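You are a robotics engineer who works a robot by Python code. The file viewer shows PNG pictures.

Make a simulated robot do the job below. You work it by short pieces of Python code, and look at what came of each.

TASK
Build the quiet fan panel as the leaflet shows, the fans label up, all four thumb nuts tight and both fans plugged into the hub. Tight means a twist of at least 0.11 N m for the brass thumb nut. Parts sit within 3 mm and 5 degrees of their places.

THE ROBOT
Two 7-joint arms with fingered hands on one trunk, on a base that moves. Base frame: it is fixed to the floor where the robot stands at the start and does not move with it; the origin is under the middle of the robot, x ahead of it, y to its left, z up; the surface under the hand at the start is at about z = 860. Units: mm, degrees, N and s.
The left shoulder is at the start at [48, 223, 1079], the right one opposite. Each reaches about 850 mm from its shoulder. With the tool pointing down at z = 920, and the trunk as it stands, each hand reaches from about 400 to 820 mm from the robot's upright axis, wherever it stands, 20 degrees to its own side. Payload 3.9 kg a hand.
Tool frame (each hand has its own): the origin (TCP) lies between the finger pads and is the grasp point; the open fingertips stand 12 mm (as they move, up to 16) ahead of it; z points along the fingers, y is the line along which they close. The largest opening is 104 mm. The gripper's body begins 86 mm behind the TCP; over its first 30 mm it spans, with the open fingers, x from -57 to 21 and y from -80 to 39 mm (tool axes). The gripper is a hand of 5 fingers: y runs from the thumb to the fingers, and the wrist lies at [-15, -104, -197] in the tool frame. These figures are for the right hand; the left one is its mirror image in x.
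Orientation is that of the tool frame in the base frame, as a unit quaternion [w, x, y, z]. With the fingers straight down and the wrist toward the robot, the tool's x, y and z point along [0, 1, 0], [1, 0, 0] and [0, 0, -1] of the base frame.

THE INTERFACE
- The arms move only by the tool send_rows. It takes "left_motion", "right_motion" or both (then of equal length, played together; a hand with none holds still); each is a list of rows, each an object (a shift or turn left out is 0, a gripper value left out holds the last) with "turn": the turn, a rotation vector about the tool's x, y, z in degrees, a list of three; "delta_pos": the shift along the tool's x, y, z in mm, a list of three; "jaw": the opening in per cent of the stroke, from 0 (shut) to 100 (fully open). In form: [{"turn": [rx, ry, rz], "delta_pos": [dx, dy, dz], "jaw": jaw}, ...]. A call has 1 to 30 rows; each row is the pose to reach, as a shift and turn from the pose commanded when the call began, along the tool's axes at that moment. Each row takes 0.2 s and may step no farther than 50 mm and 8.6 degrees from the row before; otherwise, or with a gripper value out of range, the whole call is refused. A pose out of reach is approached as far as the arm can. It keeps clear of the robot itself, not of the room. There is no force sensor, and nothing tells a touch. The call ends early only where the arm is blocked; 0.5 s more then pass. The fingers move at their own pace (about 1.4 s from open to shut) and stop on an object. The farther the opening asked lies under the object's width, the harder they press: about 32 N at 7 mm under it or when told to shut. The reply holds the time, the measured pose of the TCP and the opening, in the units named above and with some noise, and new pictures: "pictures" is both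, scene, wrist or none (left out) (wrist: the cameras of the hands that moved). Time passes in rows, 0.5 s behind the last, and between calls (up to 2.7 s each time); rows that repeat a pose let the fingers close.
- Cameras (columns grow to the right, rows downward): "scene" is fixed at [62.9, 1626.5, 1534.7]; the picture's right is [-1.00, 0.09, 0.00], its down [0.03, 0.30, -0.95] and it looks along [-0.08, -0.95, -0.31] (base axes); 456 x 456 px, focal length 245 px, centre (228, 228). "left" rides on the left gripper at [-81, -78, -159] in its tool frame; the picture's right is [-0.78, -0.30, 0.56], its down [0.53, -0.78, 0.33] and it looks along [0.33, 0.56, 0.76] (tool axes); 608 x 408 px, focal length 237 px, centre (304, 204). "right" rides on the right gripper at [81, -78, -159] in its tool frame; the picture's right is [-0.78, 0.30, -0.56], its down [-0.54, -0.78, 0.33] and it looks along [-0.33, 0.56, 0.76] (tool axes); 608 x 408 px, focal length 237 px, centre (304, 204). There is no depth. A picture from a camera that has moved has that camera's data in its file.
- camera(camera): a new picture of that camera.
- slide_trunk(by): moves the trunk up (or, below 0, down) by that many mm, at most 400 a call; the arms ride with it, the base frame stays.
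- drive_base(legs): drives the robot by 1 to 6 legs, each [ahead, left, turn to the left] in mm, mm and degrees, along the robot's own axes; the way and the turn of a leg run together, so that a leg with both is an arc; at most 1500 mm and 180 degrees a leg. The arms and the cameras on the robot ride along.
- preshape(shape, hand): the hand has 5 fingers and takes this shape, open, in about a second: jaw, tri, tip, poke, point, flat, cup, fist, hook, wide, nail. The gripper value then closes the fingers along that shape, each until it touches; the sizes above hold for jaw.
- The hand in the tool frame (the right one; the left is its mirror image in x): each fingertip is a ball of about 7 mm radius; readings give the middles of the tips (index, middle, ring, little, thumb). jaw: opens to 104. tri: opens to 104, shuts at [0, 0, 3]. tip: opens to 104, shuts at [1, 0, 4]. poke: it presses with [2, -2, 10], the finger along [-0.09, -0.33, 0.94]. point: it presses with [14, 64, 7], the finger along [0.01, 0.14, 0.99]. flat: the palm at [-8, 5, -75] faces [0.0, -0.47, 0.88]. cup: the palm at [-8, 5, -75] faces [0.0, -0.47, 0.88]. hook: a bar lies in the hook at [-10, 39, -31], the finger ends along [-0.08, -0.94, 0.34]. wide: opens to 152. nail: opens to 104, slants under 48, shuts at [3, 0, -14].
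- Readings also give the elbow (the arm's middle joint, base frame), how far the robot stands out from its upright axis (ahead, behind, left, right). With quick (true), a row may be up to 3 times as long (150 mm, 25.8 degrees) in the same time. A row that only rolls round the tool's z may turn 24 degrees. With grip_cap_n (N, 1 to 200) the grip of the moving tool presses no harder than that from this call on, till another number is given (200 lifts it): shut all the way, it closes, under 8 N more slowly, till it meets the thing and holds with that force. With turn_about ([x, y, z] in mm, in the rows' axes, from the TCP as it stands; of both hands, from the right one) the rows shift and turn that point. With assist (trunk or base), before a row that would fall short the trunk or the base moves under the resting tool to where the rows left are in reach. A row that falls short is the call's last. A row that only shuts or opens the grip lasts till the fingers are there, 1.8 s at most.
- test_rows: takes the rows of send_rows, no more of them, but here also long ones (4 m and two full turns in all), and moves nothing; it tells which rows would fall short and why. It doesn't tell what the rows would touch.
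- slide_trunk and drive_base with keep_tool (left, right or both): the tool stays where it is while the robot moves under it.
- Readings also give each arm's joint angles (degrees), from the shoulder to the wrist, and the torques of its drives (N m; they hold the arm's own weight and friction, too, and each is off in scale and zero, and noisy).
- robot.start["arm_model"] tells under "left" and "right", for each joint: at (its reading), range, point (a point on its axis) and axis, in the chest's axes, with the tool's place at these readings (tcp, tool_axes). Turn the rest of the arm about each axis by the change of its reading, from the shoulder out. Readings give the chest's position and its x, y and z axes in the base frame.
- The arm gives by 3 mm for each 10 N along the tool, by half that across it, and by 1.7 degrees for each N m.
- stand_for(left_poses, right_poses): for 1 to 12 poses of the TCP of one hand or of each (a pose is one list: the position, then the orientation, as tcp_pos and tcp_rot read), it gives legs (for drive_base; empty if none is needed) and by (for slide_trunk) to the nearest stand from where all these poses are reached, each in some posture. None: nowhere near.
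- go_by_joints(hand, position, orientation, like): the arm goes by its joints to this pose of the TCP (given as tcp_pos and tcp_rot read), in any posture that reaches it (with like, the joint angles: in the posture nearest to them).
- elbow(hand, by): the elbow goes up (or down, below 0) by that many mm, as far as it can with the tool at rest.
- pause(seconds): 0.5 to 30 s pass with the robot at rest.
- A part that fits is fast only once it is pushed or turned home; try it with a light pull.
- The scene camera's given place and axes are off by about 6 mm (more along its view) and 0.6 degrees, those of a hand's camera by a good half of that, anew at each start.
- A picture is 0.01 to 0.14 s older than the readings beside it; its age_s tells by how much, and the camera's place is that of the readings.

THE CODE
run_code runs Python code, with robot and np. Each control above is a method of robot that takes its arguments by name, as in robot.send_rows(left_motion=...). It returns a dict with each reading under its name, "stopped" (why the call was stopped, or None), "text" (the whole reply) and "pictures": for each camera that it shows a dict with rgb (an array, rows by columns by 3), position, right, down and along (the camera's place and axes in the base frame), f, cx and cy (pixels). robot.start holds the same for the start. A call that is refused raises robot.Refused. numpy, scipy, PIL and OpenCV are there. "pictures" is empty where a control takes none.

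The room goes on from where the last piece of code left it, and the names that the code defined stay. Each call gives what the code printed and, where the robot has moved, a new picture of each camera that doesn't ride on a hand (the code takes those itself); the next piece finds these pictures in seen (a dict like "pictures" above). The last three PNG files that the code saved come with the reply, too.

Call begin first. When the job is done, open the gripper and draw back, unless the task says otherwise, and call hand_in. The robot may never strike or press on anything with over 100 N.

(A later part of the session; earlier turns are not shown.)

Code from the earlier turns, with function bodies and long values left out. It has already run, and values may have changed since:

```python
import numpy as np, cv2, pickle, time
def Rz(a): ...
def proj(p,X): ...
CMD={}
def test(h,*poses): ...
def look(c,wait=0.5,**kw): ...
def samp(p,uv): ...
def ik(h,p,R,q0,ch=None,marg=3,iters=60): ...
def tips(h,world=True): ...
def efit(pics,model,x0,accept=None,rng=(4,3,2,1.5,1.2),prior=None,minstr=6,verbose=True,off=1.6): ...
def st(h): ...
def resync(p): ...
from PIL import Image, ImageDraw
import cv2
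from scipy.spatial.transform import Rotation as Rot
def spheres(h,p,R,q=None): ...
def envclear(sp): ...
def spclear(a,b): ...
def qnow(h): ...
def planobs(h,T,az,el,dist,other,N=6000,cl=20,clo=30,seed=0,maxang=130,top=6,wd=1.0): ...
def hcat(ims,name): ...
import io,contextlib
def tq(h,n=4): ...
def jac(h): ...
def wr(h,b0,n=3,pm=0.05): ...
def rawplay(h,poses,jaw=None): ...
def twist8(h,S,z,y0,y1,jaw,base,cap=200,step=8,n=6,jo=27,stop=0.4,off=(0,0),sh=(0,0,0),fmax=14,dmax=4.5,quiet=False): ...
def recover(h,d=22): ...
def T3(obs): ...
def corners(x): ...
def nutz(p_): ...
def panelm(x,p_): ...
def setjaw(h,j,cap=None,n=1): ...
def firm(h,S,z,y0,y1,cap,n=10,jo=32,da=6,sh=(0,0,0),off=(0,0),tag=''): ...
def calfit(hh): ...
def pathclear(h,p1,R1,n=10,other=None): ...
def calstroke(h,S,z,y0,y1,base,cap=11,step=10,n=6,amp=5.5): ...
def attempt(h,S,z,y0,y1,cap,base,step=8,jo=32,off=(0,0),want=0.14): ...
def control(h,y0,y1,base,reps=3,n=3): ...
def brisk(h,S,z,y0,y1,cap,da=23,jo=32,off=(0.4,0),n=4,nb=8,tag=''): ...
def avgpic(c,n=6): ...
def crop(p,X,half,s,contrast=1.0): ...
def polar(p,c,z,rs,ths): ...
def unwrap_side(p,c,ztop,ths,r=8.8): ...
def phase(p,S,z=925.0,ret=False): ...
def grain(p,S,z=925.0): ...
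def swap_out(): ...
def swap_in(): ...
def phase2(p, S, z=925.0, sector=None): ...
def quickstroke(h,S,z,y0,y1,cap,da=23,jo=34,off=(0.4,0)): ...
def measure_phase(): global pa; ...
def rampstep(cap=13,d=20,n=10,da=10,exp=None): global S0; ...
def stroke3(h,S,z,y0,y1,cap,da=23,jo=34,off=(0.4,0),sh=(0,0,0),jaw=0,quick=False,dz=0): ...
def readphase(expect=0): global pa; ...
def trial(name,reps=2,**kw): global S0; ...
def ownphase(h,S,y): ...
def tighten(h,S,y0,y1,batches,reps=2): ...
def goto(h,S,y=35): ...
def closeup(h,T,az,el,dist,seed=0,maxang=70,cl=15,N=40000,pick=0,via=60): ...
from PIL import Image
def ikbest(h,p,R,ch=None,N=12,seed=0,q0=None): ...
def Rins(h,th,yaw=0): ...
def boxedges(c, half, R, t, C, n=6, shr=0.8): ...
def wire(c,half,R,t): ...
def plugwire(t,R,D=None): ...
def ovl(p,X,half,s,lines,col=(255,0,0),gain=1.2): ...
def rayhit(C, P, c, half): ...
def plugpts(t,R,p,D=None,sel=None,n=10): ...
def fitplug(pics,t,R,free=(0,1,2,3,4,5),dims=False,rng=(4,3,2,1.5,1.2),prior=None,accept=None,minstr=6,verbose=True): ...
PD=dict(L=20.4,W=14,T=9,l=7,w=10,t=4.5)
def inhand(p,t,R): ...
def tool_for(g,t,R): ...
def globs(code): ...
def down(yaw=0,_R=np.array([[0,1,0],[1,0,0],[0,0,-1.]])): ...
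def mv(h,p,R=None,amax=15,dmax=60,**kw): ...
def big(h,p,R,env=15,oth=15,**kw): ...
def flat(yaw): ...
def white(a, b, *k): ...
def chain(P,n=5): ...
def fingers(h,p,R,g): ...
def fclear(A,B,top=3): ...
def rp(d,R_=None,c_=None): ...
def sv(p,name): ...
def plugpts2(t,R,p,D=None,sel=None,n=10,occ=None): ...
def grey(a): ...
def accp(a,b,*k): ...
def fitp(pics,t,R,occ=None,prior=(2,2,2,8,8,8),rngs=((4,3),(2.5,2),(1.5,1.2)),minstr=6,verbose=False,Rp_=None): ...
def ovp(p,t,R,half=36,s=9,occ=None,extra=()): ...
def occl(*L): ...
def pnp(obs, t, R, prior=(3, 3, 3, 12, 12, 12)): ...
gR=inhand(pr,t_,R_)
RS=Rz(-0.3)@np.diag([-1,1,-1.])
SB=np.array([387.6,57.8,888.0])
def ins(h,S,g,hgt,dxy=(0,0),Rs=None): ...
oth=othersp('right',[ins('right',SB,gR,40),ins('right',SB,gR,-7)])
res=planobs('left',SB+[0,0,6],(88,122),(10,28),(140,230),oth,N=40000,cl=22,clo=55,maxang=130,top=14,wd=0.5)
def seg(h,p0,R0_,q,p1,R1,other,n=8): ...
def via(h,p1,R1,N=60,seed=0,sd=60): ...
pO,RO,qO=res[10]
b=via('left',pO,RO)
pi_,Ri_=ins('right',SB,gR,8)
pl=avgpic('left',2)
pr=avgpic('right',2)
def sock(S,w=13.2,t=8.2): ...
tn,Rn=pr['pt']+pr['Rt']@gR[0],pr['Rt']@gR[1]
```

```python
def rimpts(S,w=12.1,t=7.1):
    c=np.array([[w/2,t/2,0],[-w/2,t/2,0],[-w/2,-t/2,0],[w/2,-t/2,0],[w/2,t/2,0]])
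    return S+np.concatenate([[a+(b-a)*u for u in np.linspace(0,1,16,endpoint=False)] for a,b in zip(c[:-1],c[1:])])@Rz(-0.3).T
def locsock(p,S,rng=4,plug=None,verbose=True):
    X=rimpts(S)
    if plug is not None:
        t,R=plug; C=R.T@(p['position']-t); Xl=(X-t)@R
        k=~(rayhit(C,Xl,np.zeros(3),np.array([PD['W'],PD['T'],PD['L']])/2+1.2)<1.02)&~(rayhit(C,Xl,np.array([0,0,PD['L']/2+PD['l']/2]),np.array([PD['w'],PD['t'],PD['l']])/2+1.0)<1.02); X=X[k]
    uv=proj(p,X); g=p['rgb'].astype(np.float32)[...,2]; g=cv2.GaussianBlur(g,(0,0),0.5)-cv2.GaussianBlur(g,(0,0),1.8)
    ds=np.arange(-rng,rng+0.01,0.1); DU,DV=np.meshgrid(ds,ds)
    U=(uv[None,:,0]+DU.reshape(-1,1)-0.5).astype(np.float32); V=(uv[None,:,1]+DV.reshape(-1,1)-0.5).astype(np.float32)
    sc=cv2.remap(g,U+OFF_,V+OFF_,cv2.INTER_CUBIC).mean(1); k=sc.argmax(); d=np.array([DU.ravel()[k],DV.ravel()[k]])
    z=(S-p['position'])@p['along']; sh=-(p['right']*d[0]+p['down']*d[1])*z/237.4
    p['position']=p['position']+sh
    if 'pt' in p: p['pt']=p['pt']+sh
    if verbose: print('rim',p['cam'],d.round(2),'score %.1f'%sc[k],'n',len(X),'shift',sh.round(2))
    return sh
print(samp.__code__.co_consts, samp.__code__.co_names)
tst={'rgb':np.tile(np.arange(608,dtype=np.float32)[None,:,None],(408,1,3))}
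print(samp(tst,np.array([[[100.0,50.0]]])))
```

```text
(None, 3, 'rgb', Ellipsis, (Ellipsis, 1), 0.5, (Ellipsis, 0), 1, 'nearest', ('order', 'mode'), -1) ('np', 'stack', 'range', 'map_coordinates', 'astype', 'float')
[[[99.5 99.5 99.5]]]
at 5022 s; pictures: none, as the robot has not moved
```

```python
OFF_=0
def ovl(p,X,half,s,lines,col=(255,0,0),gain=1.2):
    u,v=proj(p,np.array(X,float)); us=u+(np.arange(2*half*s)+0.5)/s-half-0.5; vs=v+(np.arange(2*half*s)+0.5)/s-half-0.5
    U,V=np.meshgrid(us,vs); out=cv2.remap(p['rgb'].astype(np.float32),U.astype(np.float32),V.astype(np.float32),cv2.INTER_CUBIC)
    out=np.clip(255*(np.clip(out,0,255)/255)**(1/gain),0,255).astype(np.uint8)
    I=Image.fromarray(out).convert('RGBA'); L=Image.new('RGBA',I.size); d=ImageDraw.Draw(L)
    for ln in lines:
        uv=(proj(p,np.array(ln,float))-[u-half,v-half])*s-0.5
        d.line([tuple(a) for a in uv],fill=col+(150,),width=1)
    return Image.alpha_composite(I,L).convert('RGB')
def ovs(p,S,t,R,half=32,s=10):
    X=S+[0,0,8]; I=ovl(p,X,half,s,plugwire(t,R)+sock(S,12.1,7.1)); d=ImageDraw.Draw(I); u,v=proj(p,X)
    for q in efit.O:
        if q[0] is p:
            for a in q[2][q[1]]:
                a=(a-[u-half,v-half])*s; d.ellipse([a[0]-1.5,a[1]-1.5,a[0]+1.5,a[1]+1.5],fill=(0,255,255))
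    return I
def report_ins(S,t,R):
    tip=t+R[:,2]*(PD['L']/2+PD['l']); rv=np.degrees(Rot.from_matrix(R@RS.T).as_rotvec())
    print('tip-S',(tip-S).round(2),'rot',rv.round(1)); return tip-S,rv
def measure_ins(h,S,g,pics=None,n=2,prior=(1,1,1,3,3,3),rngs=((2.5,2),(1.5,1.2))):
    o='left' if h=='right' else 'right'
    ph,po=pics or (avgpic(h,n),avgpic(o,n))
    raw=ph['pt'].copy()
    t,R=ph['pt']+ph['Rt']@g[0],ph['Rt']@g[1]
    locsock(ph,S,plug=(t,R),rng=3); t=ph['pt']+ph['Rt']@g[0]; locsock(po,S,plug=(t,R),rng=4)
    oc=occl(fingers(h,ph['pt'],ph['Rt'],6))
    t,R=fitp([ph,po],t,R,oc,prior=prior,rngs=rngs)
    report_ins(S,t,R); g2=inhand(ph,t,R); print('grip',g2[0].round(2),np.degrees(Rot.from_matrix(g2[1]@g[1].T).as_rotvec()).round(1))
    hcat([ovs(po,S,t,R,40,8),ovs(ph,S,t,R,27,12)],'b.png')
    return ph,po,t,R,g2
ph,po,t_,R_,gR=measure_ins('right',SB,gR,(pr,pl))
```

```text
rim right [ 1.2 -0.5] score 13.7 n 56 shift [-0.   -0.6  -0.93]
rim left [-0.7  0.6] score 44.6 n 64 shift [ 0.44 -0.17 -0.01]
fit [-0.07 -0.12  0.02 -0.22 -0.4  -0.52] n [44, 35] med 0.11 inl 0.89 sd [0.07 0.14 0.05 0.67 0.29 0.62]
tip-S [-0.8  -1.87  7.48] rot [-0.5 -1.8 -0.7]
grip [ 3.31 -1.57  6.39] [ 0.6 -1.6  0.3]
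at 5022 s; pictures: b.png
```

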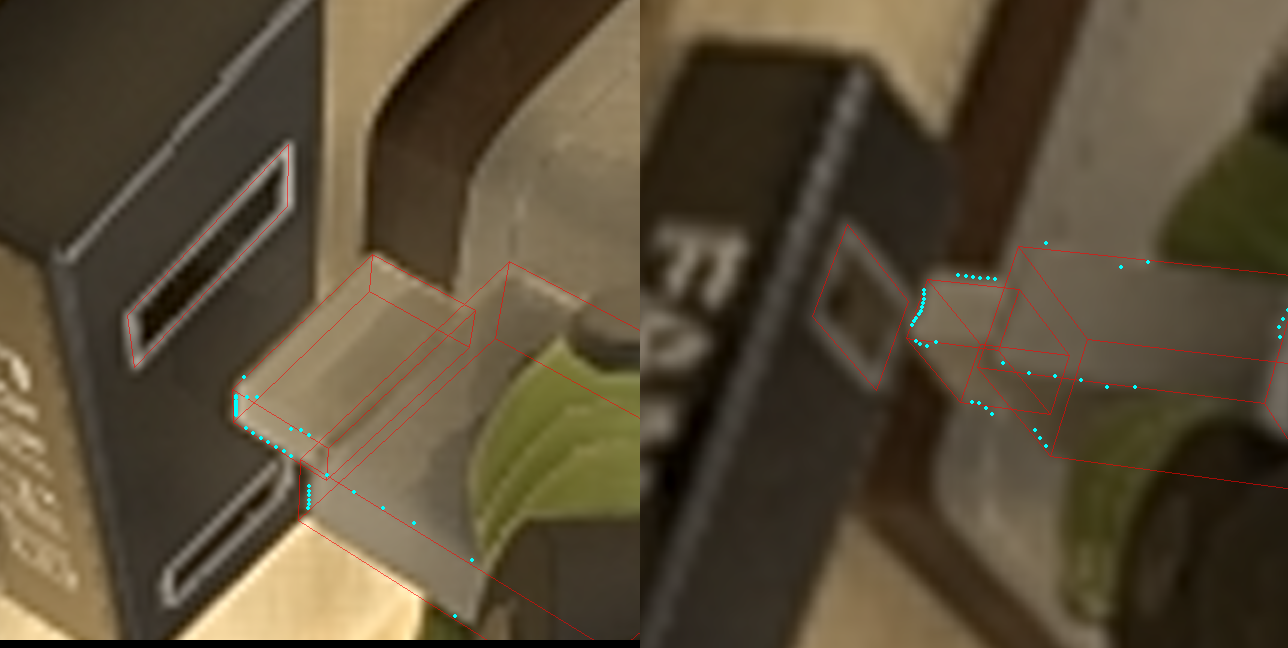

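```python
PD=dict(L=20.2,W=14,T=9,l=7.2,w=10,t=5)
def grey(a):
    mx=a.max(-1); return ((mx-a.min(-1))/(mx+1)<0.47)&(mx>40)&(a[...,0]>=a[...,1]-3)
ph,po,t_,R_,gR=measure_ins('right',SB,gR,(pr,pl))
resync(ph)
pi_,Ri_=ins('right',SB,gR,2.5)
print(pi_-CMD['right'][0])
mv('right',pi_,Ri_,step=3,dmax=10,amax=5)
ph,po,t_,R_,g_=measure_ins('right',SB,gR)
```

```text
rim right [0. 0.] score 14.6 n 51 shift [-0.  0. -0.]
rim left [0. 0.] score 44.7 n 64 shift [ 0.  0. -0.]
fit [ 0.06 -0.01 -0.   -0.11  0.16 -1.4 ] n [70, 62] med 0.14 inl 0.79 sd [0.06 0.1  0.03 0.44 0.28 0.5 ]
tip-S [-0.77 -1.6   7.42] rot [ 0.8 -1.6 -4.6]
grip [ 3.21 -1.67  6.41] [1.5 0.1 3.8]
[ 1.34  1.79 -4.89]
right t 5022.8 pos [384.37  59.98 915.5 ] err [-1.62  0.67  0.68] [ 0.07 -0.07 -0.29] gap 4.7 q [84, 49, -85, 113, 65, -39, -31] elb [119, -308, 1079]
rim right [ 1.2 -0.5] score 11.0 n 41 shift [ 0.02 -0.6  -0.91]
rim left [-0.6  0.5] score 35.1 n 43 shift [ 0.37 -0.14 -0.01]
fit [ 0.11  0.03 -0.03 -0.13  0.38 -0.89] n [70, 63] med 0.11 inl 0.88 sd [0.06 0.1  0.04 0.43 0.27 0.48]
tip-S [-0.13 -0.09  2.05] rot [-0.   0.4  1.2]
grip [ 3.24 -1.35  6.9 ] [-1.   0.4 -1.2]
at 5025 s; pictures: scene, b.png
```

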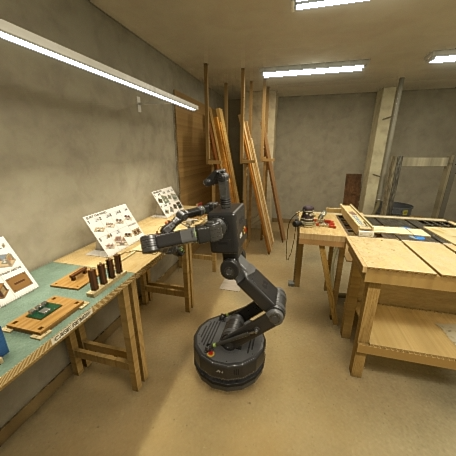

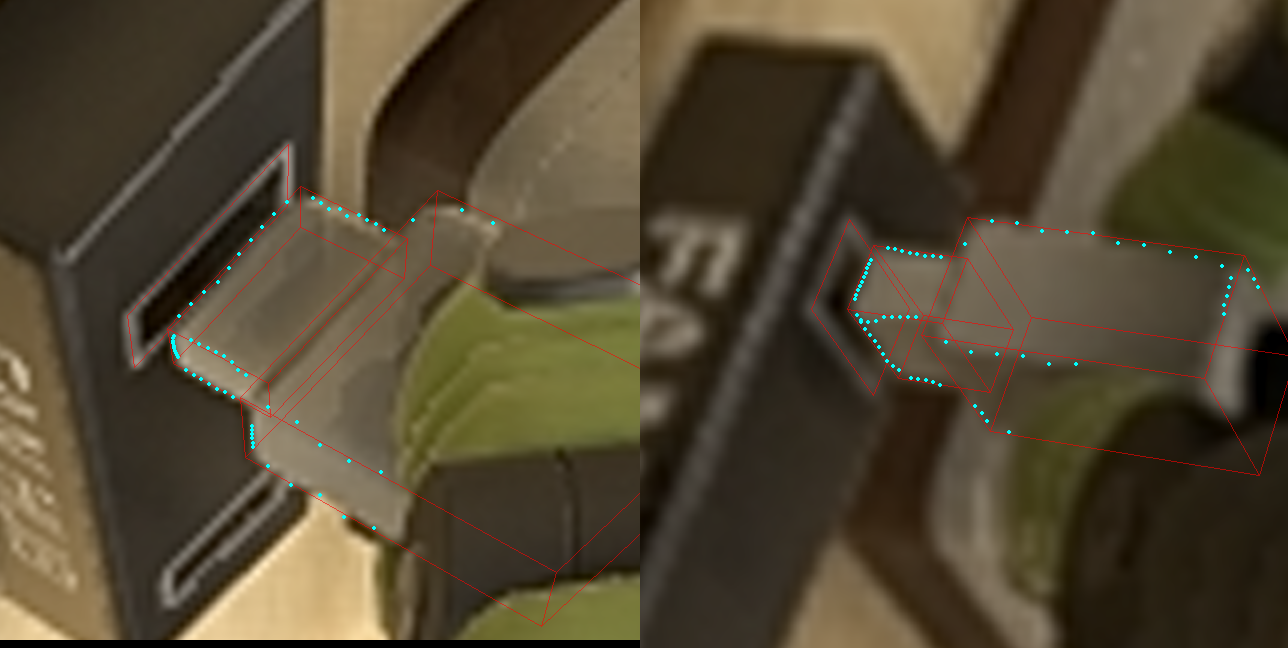

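```python
gR=g_
b0=tq('right',3).mean(0)
pZ=CMD['right'][0].copy(); RZ=CMD['right'][1].copy()
rawplay('right',[(pZ-[0,0,d],RZ) for d in (1,2,3,4,4.5)])
print('F',wr('right',b0,2)); st('right')
ph,po,t_,R_,g_=measure_ins('right',SB,gR,n=1)
```

```text
F [ 1.46  0.8  -4.1   0.03  0.04  0.03]
right t 5028.7 pos [385.79  58.69 911.9 ] err [-0.19 -0.62  1.58] [ 0.29 -0.07 -0.23] gap 4.7 q [84, 49, -86, 113, 65, -38, -31] elb [118, -311, 1076]
rim right [ 1.  -1.2] score 15.3 n 4 shift [ 0.42 -1.   -0.7 ]
rim left [-0.4  0.5] score 35.2 n 18 shift [ 0.31 -0.09 -0.06]
fit [ 0.11 -0.09  0.02  0.44  0.32  0.17] n [64, 58] med 0.25 inl 0.8 sd [0.08 0.12 0.05 0.56 0.34 0.57]
tip-S [ 0.71 -0.89 -1.19] rot [-2.1  1.3 -0.2]
grip [ 3.01 -1.4   6.55] [ 2.6  0.8 -0.2]
at 5030 s; pictures: scene, b.png
```

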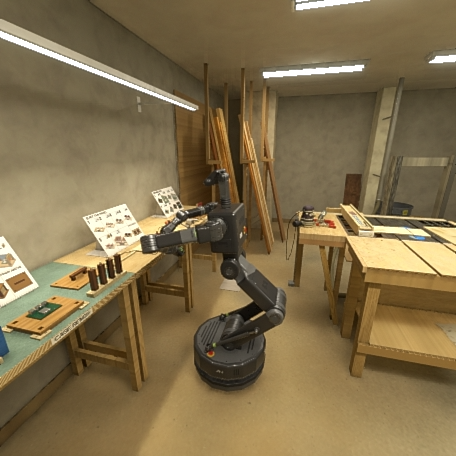

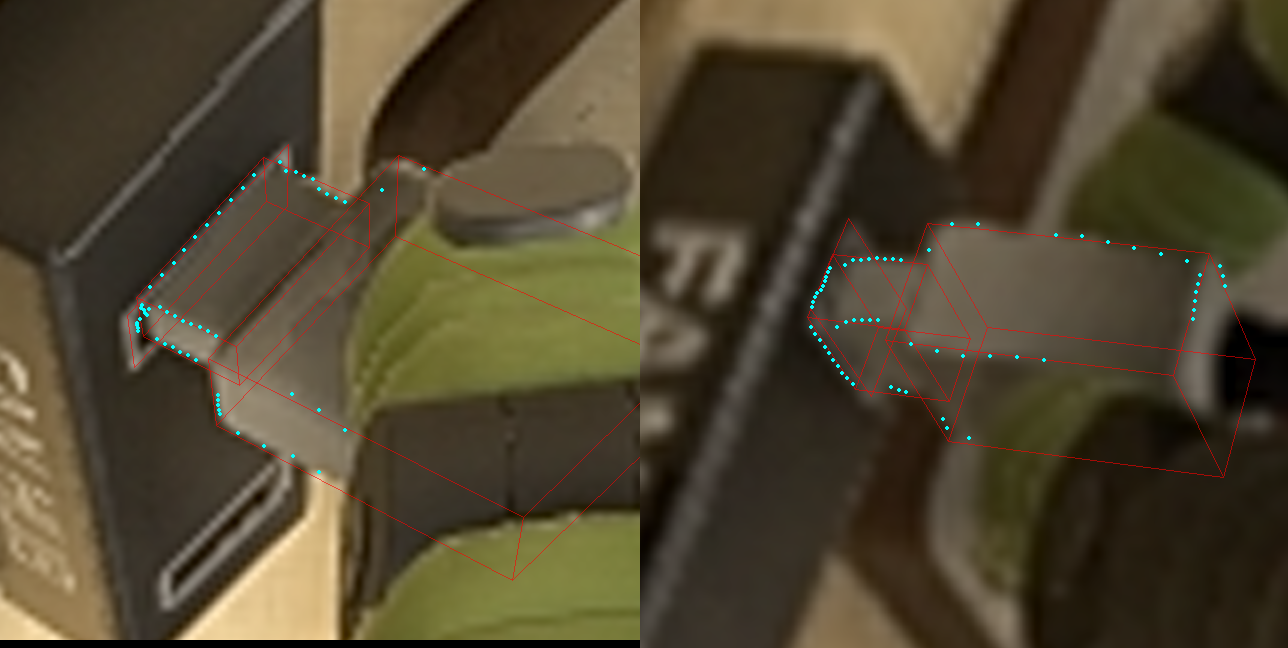

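```python
SH={'right':np.array([0.02,-0.6,-0.92]),'left':np.array([0.37,-0.14,-0.01])}
def measure2(h,S,g,n=1,show=True):
    o='left' if h=='right' else 'right'
    ph,po=avgpic(h,n),look(o,0,verbose=False)
    for p in (ph,po):
        p['position']=p['position']+SH[p['cam']]; p['pt']=p['pt']+SH[p['cam']]
    t,R=ph['pt']+ph['Rt']@g[0],ph['Rt']@g[1]
    oc=occl(fingers(h,ph['pt'],ph['Rt'],6))
    oc=np.r_[oc,[[S[0]+x_,S[1]+y_,S[2]-4.3,4.3] for x_ in (-7,-3.5,0,3.5,7) for y_ in (-4,0,4)]]
    with contextlib.redirect_stdout(io.StringIO()): t,R=fitp([ph,po],t,R,oc,prior=(1,1,1,3,3,3),rngs=((2.5,2),(1.5,1.2)))
    report_ins(S,t,R); g2=inhand(ph,t,R); print('   tool z %.2f'%ph['pt'][2],'grip',g2[0].round(2),np.degrees(Rot.from_matrix(g2[1]@g[1].T).as_rotvec()).round(1),'tips',tips(h,False)[[0,4]].ravel())
    if show: hcat([ovs(po,S,t,R,40,8),ovs(ph,S,t,R,27,12)],'b.png')
    return ph,po,t,R,g2
gM=g_
for d in (6,7.5):
    rawplay('right',[(pZ-[0,0,d-0.7],RZ),(pZ-[0,0,d],RZ)])
    F=wr('right',b0,2); print(d,'F',F)
    ph,po,t_,R_,gM=measure2('right',SB,gM)
    if F[2]<-11: break
```

```text
6 F [ 0.29 -0.24 -3.65  0.   -0.   -0.01]
tip-S [ 0.61 -0.22 -1.64] rot [-2.8  1.3  2.2]
   tool z 910.10 grip [ 2.58 -1.26  6.23] [-1.1  0.3 -2.2] tips [  0.1   9.4   5.3   0.7 -10.8   1.9]
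7.5 F [ 0.51 -0.87 -5.16 -0.02 -0.    0.01]
tip-S [ 0.5   0.09 -1.32] rot [-2.5 -0.9  2.9]
   tool z 910.10 grip [ 2.39 -0.93  5.97] [-0.6 -2.2 -0.5] tips [  0.1   9.4   5.3  -0.3 -10.9   1.9]
at 5034 s; pictures: scene, b.png
```

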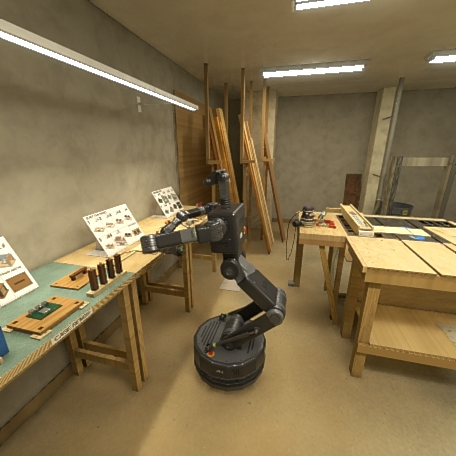

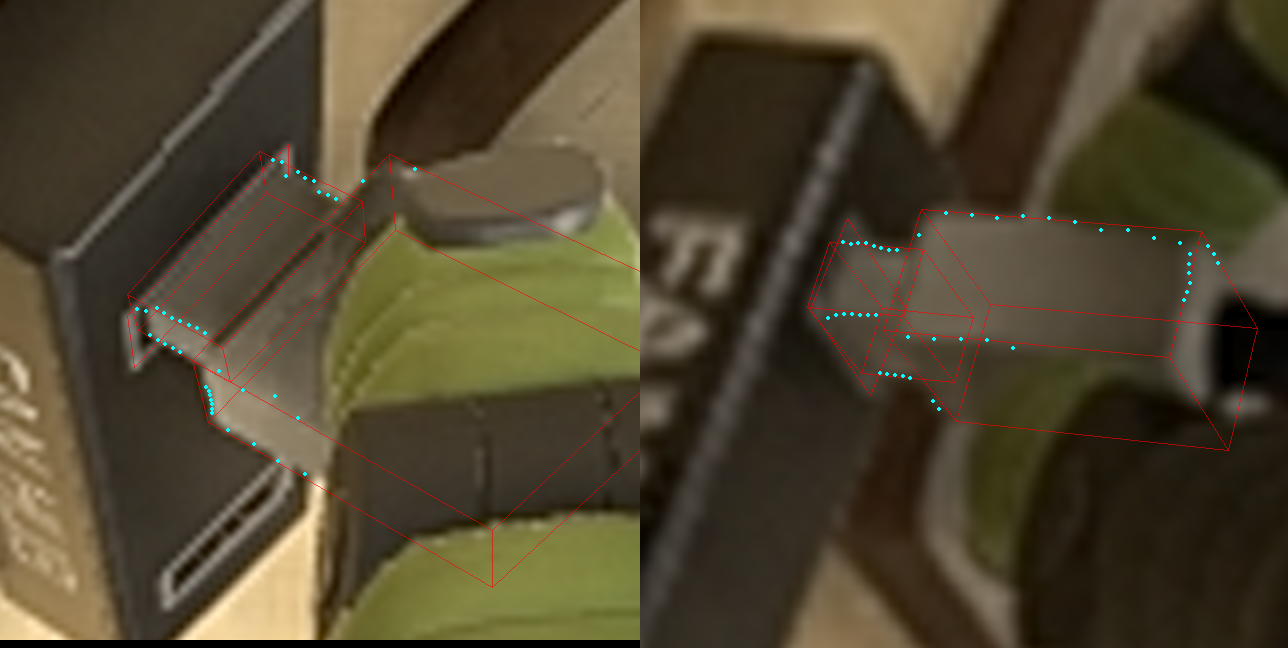

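```python
setjaw('right',0,cap=14,n=2)
for dx,d in ((-0.9,7.0),(-0.9,8.5),(-0.9,10)):
    rawplay('right',[(pZ+[dx,0,-d],RZ)]*2)
    F=wr('right',b0,2); print(d,'F',F)
    ph,po,t_,R_,gM=measure2('right',SB,gM)
    if F[2]<-11: break
```

```text
7.0 F [-0.28 -2.43 -5.3   0.02  0.03  0.08]
tip-S [ 0.37 -0.06 -1.43] rot [-5.  -3.5  5.6]
   tool z 910.17 grip [ 2.95 -1.33  5.83] [ 0.1 -2.5 -3.8] tips [  2.3   8.1   4.1  -0.3 -10.9   1.9]
8.5 F [ 1.41 -0.7  -8.18  0.    0.01 -0.04]
tip-S [ 0.27 -0.02 -1.57] rot [-5.5 -2.9  5.9]
   tool z 909.83 grip [ 2.88 -1.4   5.63] [ 0.2  0.7 -0.5] tips [  2.3   8.1   4.1  -0.3 -10.9   1.9]
10 F [ 1.15 -1.69 -9.25  0.01 -0.01  0.05]
tip-S [ 0.47 -0.05 -1.6 ] rot [-5.3 -3.7  5.9]
   tool z 909.24 grip [ 2.81 -1.48  4.97] [-0.1 -0.6  0.1] tips [  2.3   8.1   4.1  -0.3 -10.9   1.9]
at 5041 s; pictures: scene, b.png
```

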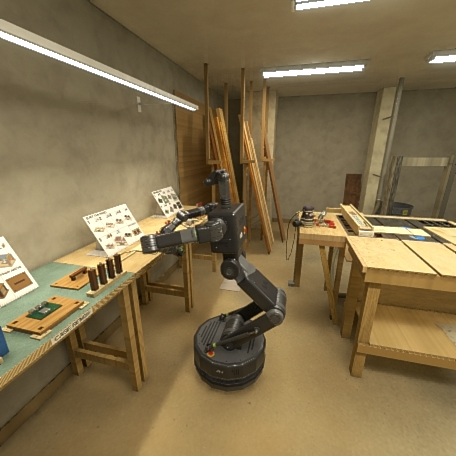

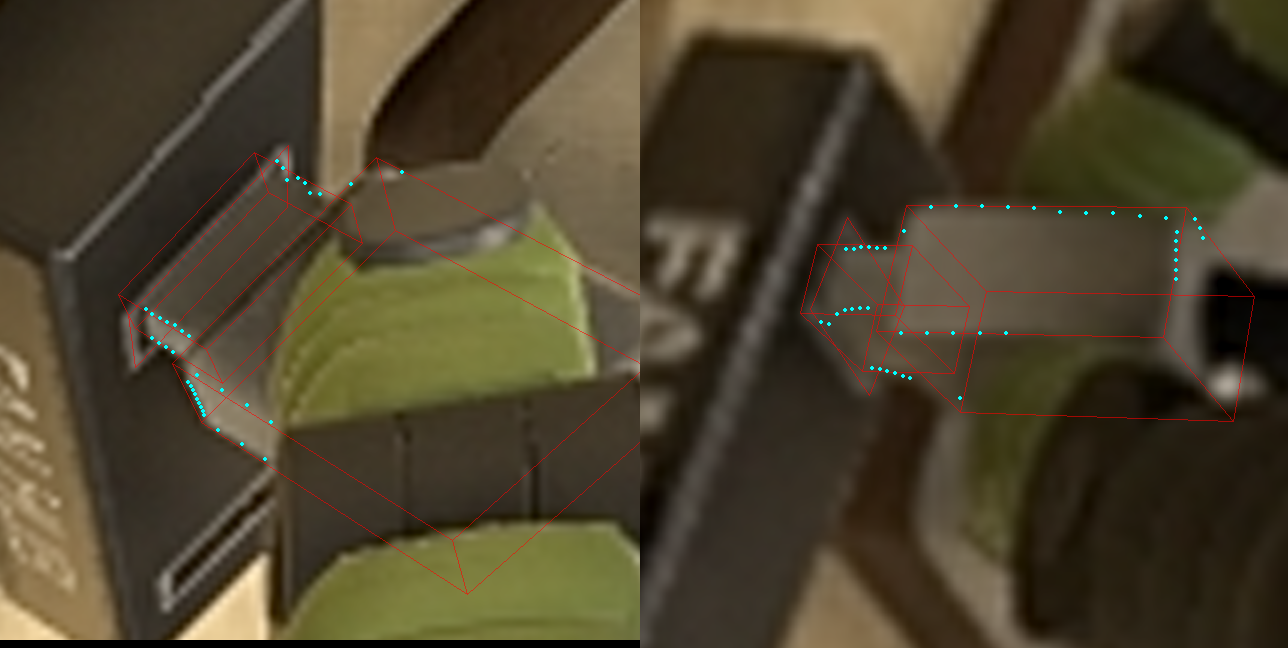

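```python
print(RZ.round(3))
rawplay('right',[(pZ+[-0.9,0,-d],RZ) for d in (8,6,4,2.5,1.5)])
print('F',wr('right',b0,2))
ph,po,t_,R_,gM=measure2('right',SB,gM,n=2)
```

```text
[[-0.77 -0.    0.64]
 [ 0.01  1.    0.02]
 [-0.64  0.02 -0.77]]
F [ 0.3  -1.59 -0.66 -0.04 -0.02  0.  ]
tip-S [-0.46 -0.42  0.68] rot [-3.2 -0.8  6.6]
   tool z 913.01 grip [ 3.71 -1.42  6.06] [-2.   2.7  0.9] tips [  2.3   8.1   4.1   0.4 -10.3   2.8]
at 5044 s; pictures: scene, b.png
```

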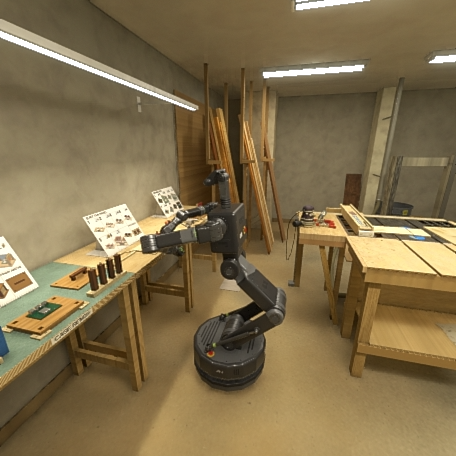

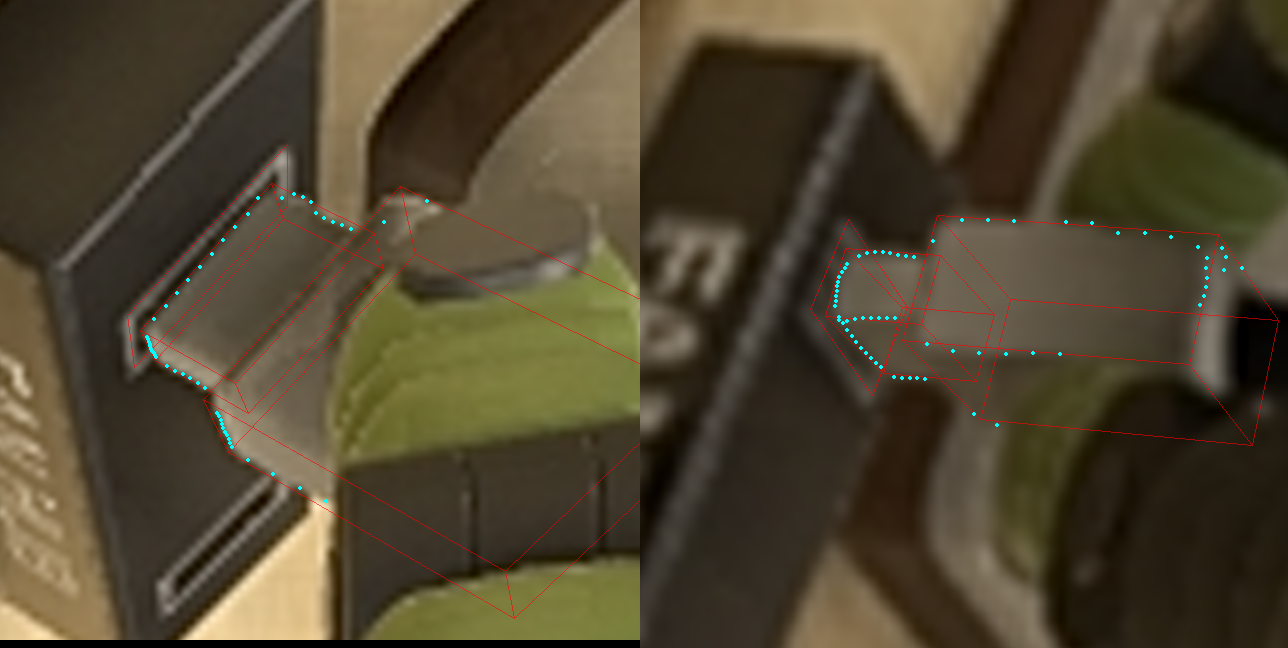

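```python
def adjust(h,S,t,R,hgt,dxy=(0,0),gain=1.0,rgain=1.0,drot=(0,0,0)):
    # move the commanded pose by the plug's measured error
    tip=t+R[:,2]*(PD['L']/2+PD['l']); Rg=Rot.from_rotvec(np.radians(drot)).as_matrix()@RS
    dR=Rot.from_rotvec(rgain*Rot.from_matrix(Rg@R.T).as_rotvec()).as_matrix()
    d=S+[dxy[0],dxy[1],hgt]-tip; d[:2]*=gain
    p,Rt=CMD[h]; pn=tip+d+dR@(p-tip)
    mv(h,pn,dR@Rt,dmax=15,amax=12,step=3,astep=3,quiet=True)
rawplay('right',[(pZ+[-0.9,0,2],RZ)])
ph,po,t_,R_,gM=measure_ins('right',SB,gM)
adjust('right',SB,t_,R_,4)
ph,po,t_,R_,gM=measure_ins('right',SB,gM)
```

```text
rim right [-1.4 -3. ] score 11.0 n 42 shift [ 1.86 -1.64  1.26]
rim left [-0.9  1.2] score 32.9 n 64 shift [ 0.72 -0.19 -0.17]
fit [-0.66  0.08  0.33 -0.97 -0.9  -0.39] n [67, 35] med 0.17 inl 0.81 sd [0.09 0.12 0.07 0.48 0.39 0.59]
tip-S [ 0.41 -5.04  6.29] rot [-8.8 -0.2  5.6]
grip [ 3.78 -2.14  5.5 ] [ 4.9  0.1 -2.7]
rim right [-2.1 -3. ] score 13.9 n 44 shift [ 1.84 -1.88  1.51]
rim left [-0.8  1.1] score 25.8 n 64 shift [ 0.65 -0.17 -0.16]
fit [-0.02  0.06  0.08 -0.41  0.02 -0.03] n [73, 31] med 0.21 inl 0.91 sd [0.07 0.11 0.07 0.43 0.31 0.67]
tip-S [-0.17 -0.07  4.79] rot [-1.  -0.2  2.9]
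grip [ 3.93 -1.97  5.52] [-0.8 -0.1 -2.7]
at 5050 s; pictures: scene, b.png
```

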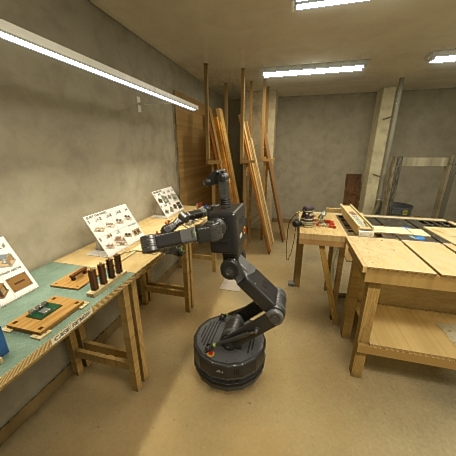

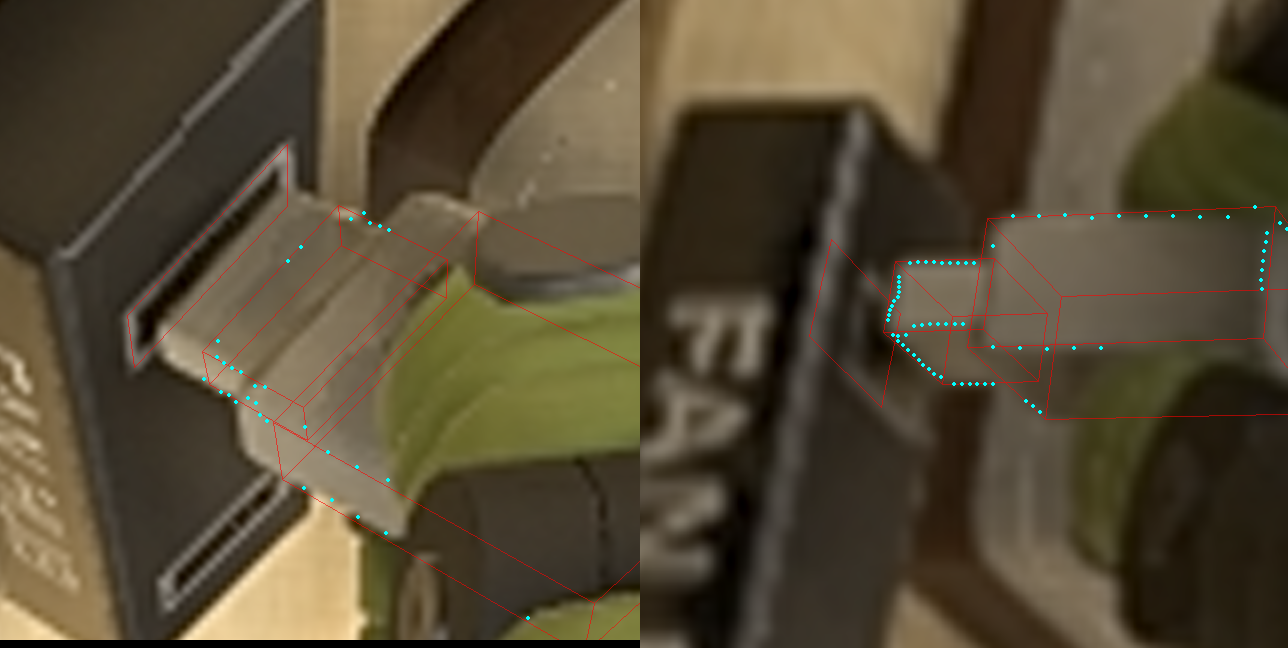

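```python
def measure3(h,S,g,n=2,pics=None,rim=True,prior=(1,1,1,3,3,3),rngs=((2.5,2),(1.5,1.2)),upd_=True):
    o='left' if h=='right' else 'right'
    ph,po=pics or (avgpic(h,n),avgpic(o,n))
    if pics is None:
        for p in (ph,po):
            p['position']=p['position']+SH[p['cam']]; p['pt']=p['pt']+SH[p['cam']]
    t,R=ph['pt']+ph['Rt']@g[0],ph['Rt']@g[1]
    if rim:
        for p in (ph,po):
            sh=locsock(p,S,plug=(t,R),rng=1.3)
            if upd_: SH[p['cam']]=SH[p['cam']]+0.7*sh
    t=ph['pt']+ph['Rt']@g[0]
    oc=occl(fingers(h,ph['pt'],ph['Rt'],6))
    oc=np.r_[oc,[[S[0]+x_,S[1]+y_,S[2]-4.3,4.3] for x_ in (-7,-3.5,0,3.5,7) for y_ in (-4,0,4)]]
    t,R=fitp([ph,po],t,R,oc,prior=prior,rngs=rngs)
    report_ins(S,t,R); g2=inhand(ph,t,R); print('   tool z %.2f'%ph['pt'][2],'grip',g2[0].round(2),np.degrees(Rot.from_matrix(g2[1]@g[1].T).as_rotvec()).round(1))
    hcat([ovs(po,S,t,R,40,8),ovs(ph,S,t,R,27,12)],'b.png')
    return ph,po,t,R,g2
mv('right',CMD['right'][0]+[0,0,2.0],quiet=True)
g_=(np.array([3.7,-1.5,6.06]),gM[1])
ph,po,t_,R_,gM=measure3('right',SB,g_)
```

```text
rim right [0.  0.3] score 10.3 n 48 shift [-0.14  0.21  0.02]
rim left [-0.3  0.8] score 35.8 n 47 shift [ 0.39 -0.04 -0.2 ]
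fit [ 0.07  0.02  0.02 -0.06  0.28 -0.28] n [72, 61] med 0.15 inl 0.84 sd [0.05 0.1  0.04 0.42 0.25 0.5 ]
tip-S [-1.16  2.18  3.9 ] rot [-0.8  0.7  0.3]
   tool z 916.71 grip [ 3.22 -1.5   6.85] [1.6 0.4 2.2]
at 5052 s; pictures: scene, b.png
```

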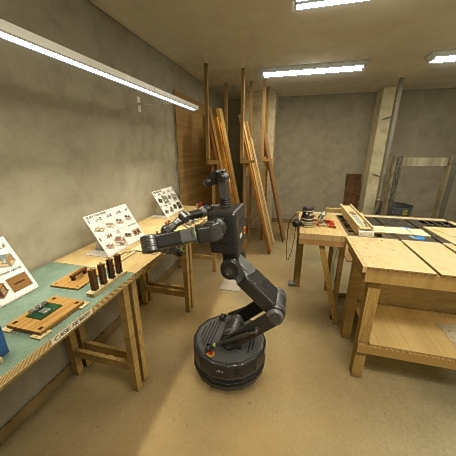

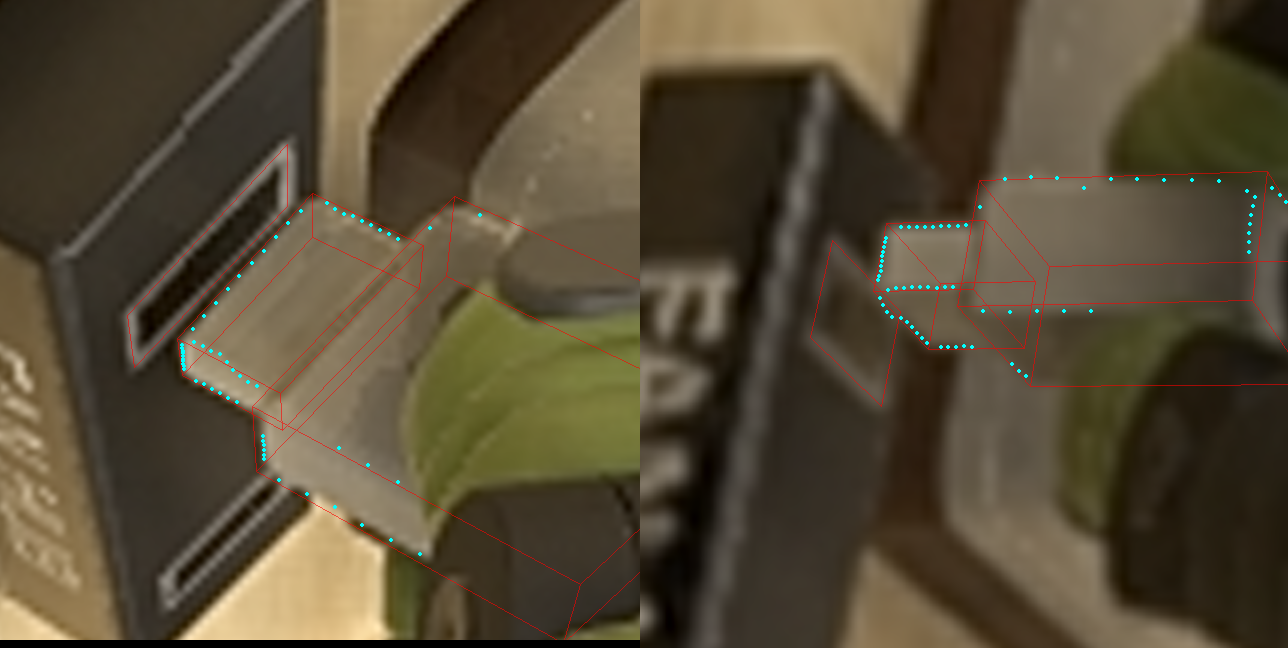

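```python
adjust('right',SB,t_,R_,4.5,rgain=0.5)
ph,po,t_,R_,gM=measure3('right',SB,gM)
adjust('right',SB,t_,R_,2.0,gain=0.7,rgain=0.3)
ph,po,t_,R_,gM=measure3('right',SB,gM)
```

```text
rim right [-0.1  0.5] score 11.0 n 48 shift [-0.2   0.35  0.1 ]
rim left [0. 0.] score 33.6 n 64 shift [ 0.  0. -0.]
fit [-0.01  0.06  0.02 -0.31  0.07 -0.02] n [69, 63] med 0.15 inl 0.88 sd [0.06 0.11 0.04 0.44 0.27 0.5 ]
tip-S [0.24 0.89 4.4 ] rot [-1.   0.9  1.2]
   tool z 916.99 grip [ 3.19 -1.43  6.63] [-0.3  0.8 -1.2]
rim right [0.3 0. ] score 8.0 n 39 shift [-0.06 -0.02 -0.24]
rim left [0.  0.1] score 34.8 n 41 shift [ 0.04  0.01 -0.03]
fit [-0.05  0.07  0.02 -0.21 -0.18  0.14] n [69, 64] med 0.15 inl 0.86 sd [0.06 0.11 0.04 0.46 0.27 0.48]
tip-S [-0.31  0.04  2.2 ] rot [-0.6  0.2  1.1]
   tool z 914.94 grip [ 3.02 -1.28  7.  ] [ 0.  -0.5 -0.1]
at 5059 s; pictures: scene, b.png
```

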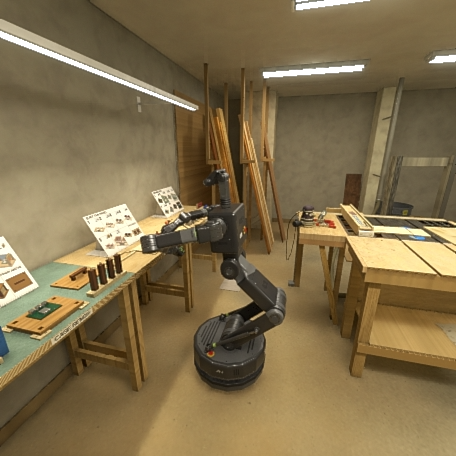

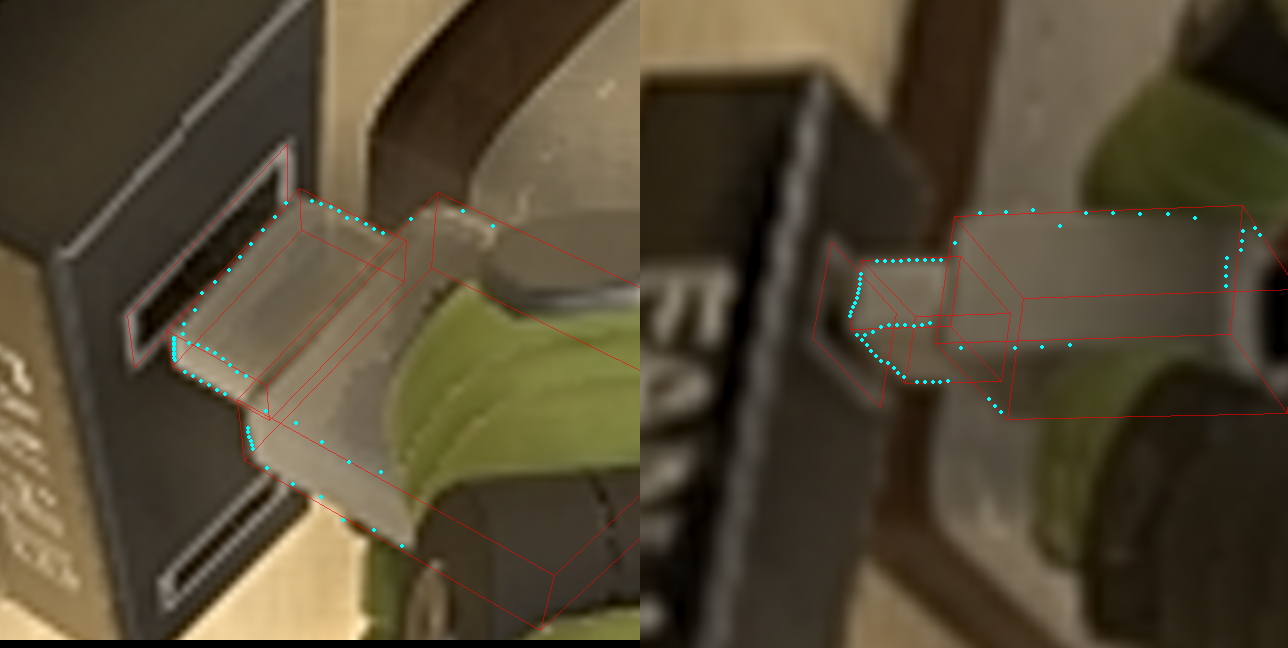

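```python
b0=tq('right',3).mean(0)
pZ=CMD['right'][0].copy(); RZ=CMD['right'][1].copy()
rawplay('right',[(pZ-[0,0,d],RZ) for d in (1,2,3,4,5)])
print('F',wr('right',b0,2))
ph,po,t_,R_,gM=measure3('right',SB,gM,n=1,rim=False)
```

```text
F [-1.2  -1.72 -1.36 -0.01  0.    0.08]
fit [-0.22 -0.05  0.19  0.19 -0.98  0.21] n [47, 45] med 0.14 inl 0.87 sd [0.06 0.08 0.07 0.35 0.3  0.44]
tip-S [ 0.38  0.29 -0.85] rot [ 0.9 -1.   4. ]
   tool z 910.75 grip [ 2.49 -1.82  5.82] [-3.2 -0.3 -1.3]
at 5063 s; pictures: scene, b.png
```

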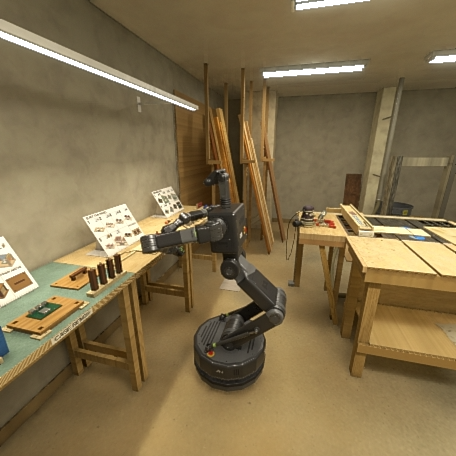

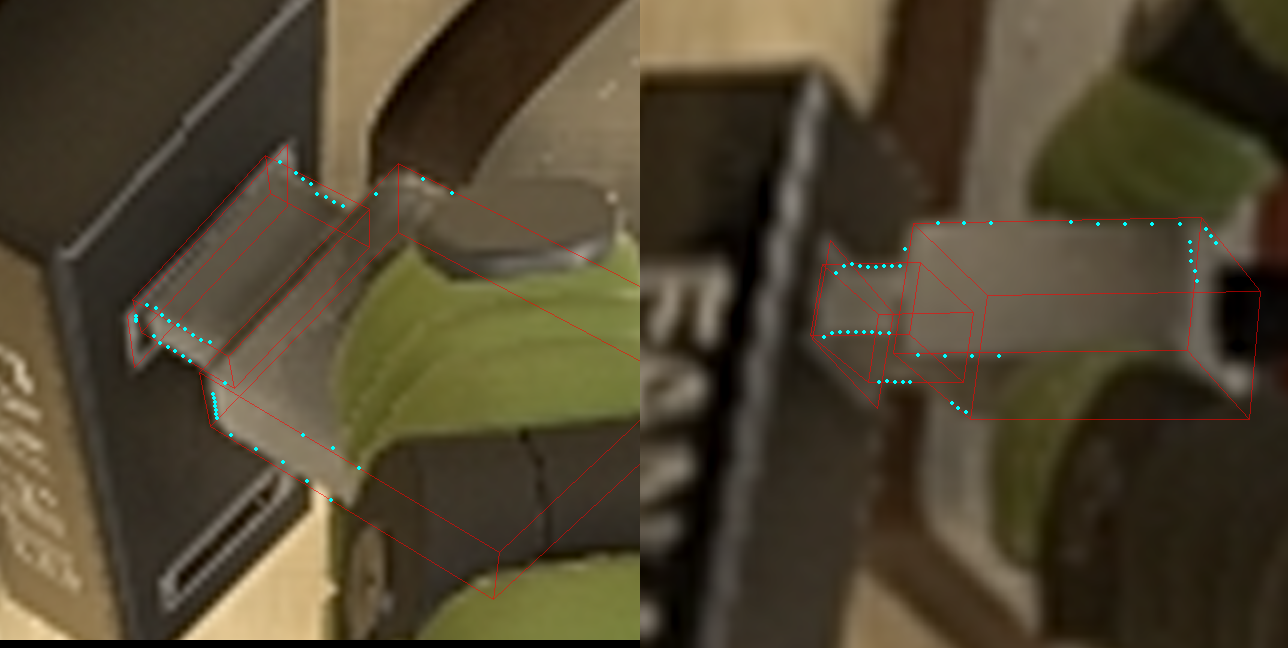

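```python
def about(dz,yaw=0,dx=0,dy=0,rx=0,ry=0,S=None):
    S=SB if S is None else S
    dR=Rot.from_rotvec(np.radians([rx,ry,yaw])).as_matrix(); o=S+[0,0,dz-1.4]
    return o+dR@(pZ-o)+[dx,dy,-dz],dR@RZ
for yw in (0,-3,-6,-9):
    rawplay('right',[about(6.5,yw)]*2)
    F=wr('right',b0,1); print('yaw',yw,'F',F.round(2))
    with contextlib.redirect_stdout(io.StringIO()): ph,po,t_,R_,gM=measure3('right',SB,gM,n=1,rim=False)
    report_ins(SB,t_,R_)
```

```text
yaw 0 F [ 0.49 -0.97 -3.88 -0.05 -0.01  0.04]
tip-S [ 0.34  0.29 -1.48] rot [0.2 1.1 3.5]
yaw -3 F [ 0.72 -0.62 -4.19 -0.03 -0.06 -0.18]
tip-S [ 0.3 -0.1 -1.6] rot [-3.1  0.5  0.8]
yaw -6 F [ 0.9  -0.99 -4.31 -0.06 -0.08 -0.15]
tip-S [ 0.23  0.08 -1.77] rot [-3.3  1.  -0.8]
yaw -9 F [-0.45 -2.   -2.37 -0.05 -0.1  -0.18]
tip-S [ 0.05  0.32 -1.71] rot [-1.6 -0.3 -2.5]
at 5072 s; pictures: scene, b.png
```

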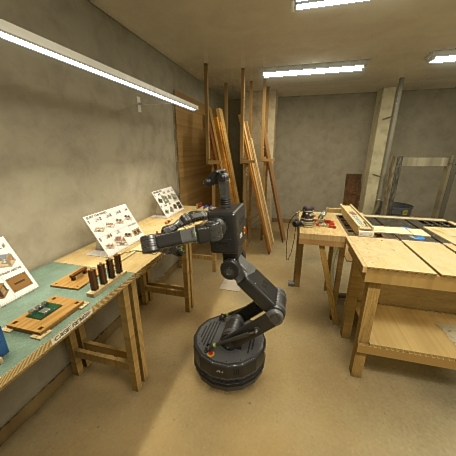

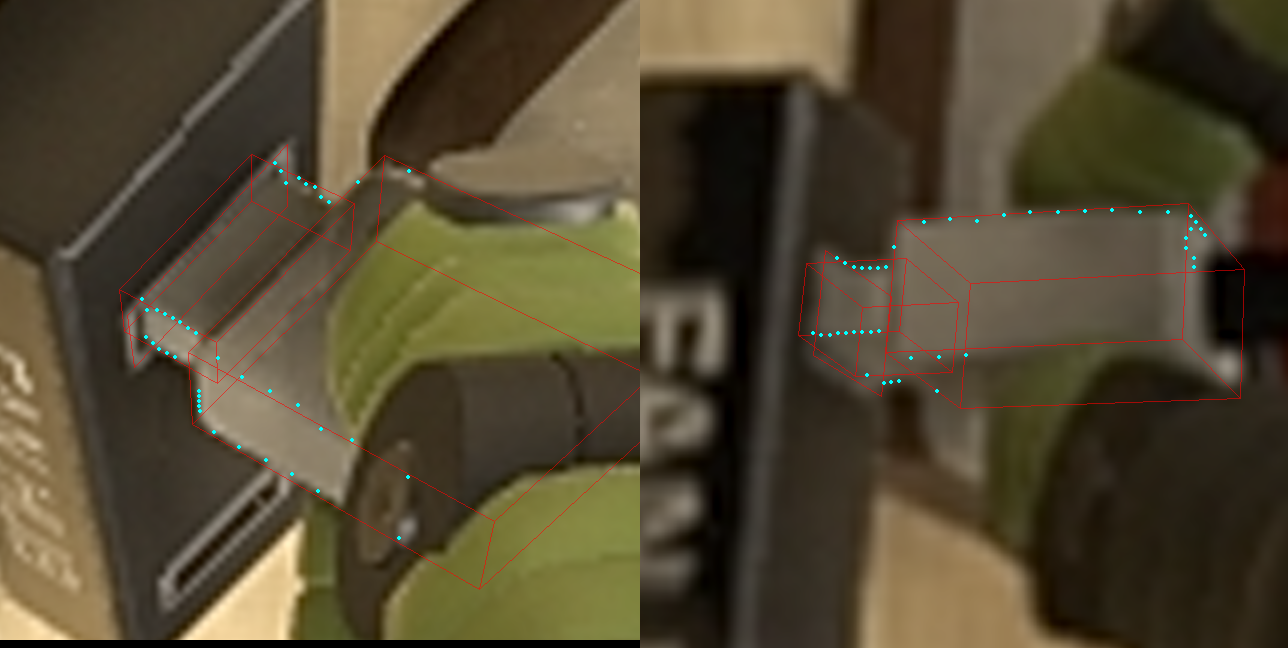

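```python
rawplay('right',[about(6.0,-5.5,rx=2)]*2)
setjaw('right',0,cap=20,n=3)
def step_(d,yw=-5.5,rx=2,ry=0,dx=0,dy=0):
    global gM,t_,R_,ph,po
    rawplay('right',[about(d,yw,dx,dy,rx,ry)]*2)
    F=wr('right',b0,1); print('d',d,'F',F.round(2)[:3],end=' ')
    with contextlib.redirect_stdout(io.StringIO()): ph,po,t_,R_,gM=measure3('right',SB,gM,n=1,rim=False)
    e,rv=report_ins(SB,t_,R_); print('     grip',gM[0].round(2),'tips',tips('right',False)[[0,4]].ravel()); return F,e,rv
for d in (6.5,8.5,10.5):
    F,e,rv=step_(d)
    if abs(rv).max()>6: break
```

```text
d 6.5 F [-0.34 -2.25 -1.32] tip-S [ 0.33 -0.27 -2.14] rot [-1.2  2.4 -2.3]
     grip [ 1.4  -1.27  6.14] tips [  1.5   7.5   4.4  -2.6 -10.4   2.4]
d 8.5 F [ 0.56 -2.55 -2.92] tip-S [ 0.34 -0.07 -2.11] rot [-1.7  3.2 -2.3]
     grip [ 1.3  -1.09  6.24] tips [  1.8   8.4   4.7  -2.6 -10.4   2.4]
d 10.5 F [ 2.35 -1.14 -6.43] tip-S [ 0.18  0.03 -2.31] rot [-1.8  3.5 -1.7]
     grip [ 0.89 -1.01  5.94] tips [  1.8   8.4   4.7  -3.9 -10.6   1.7]
at 5080 s; pictures: scene, b.png
```

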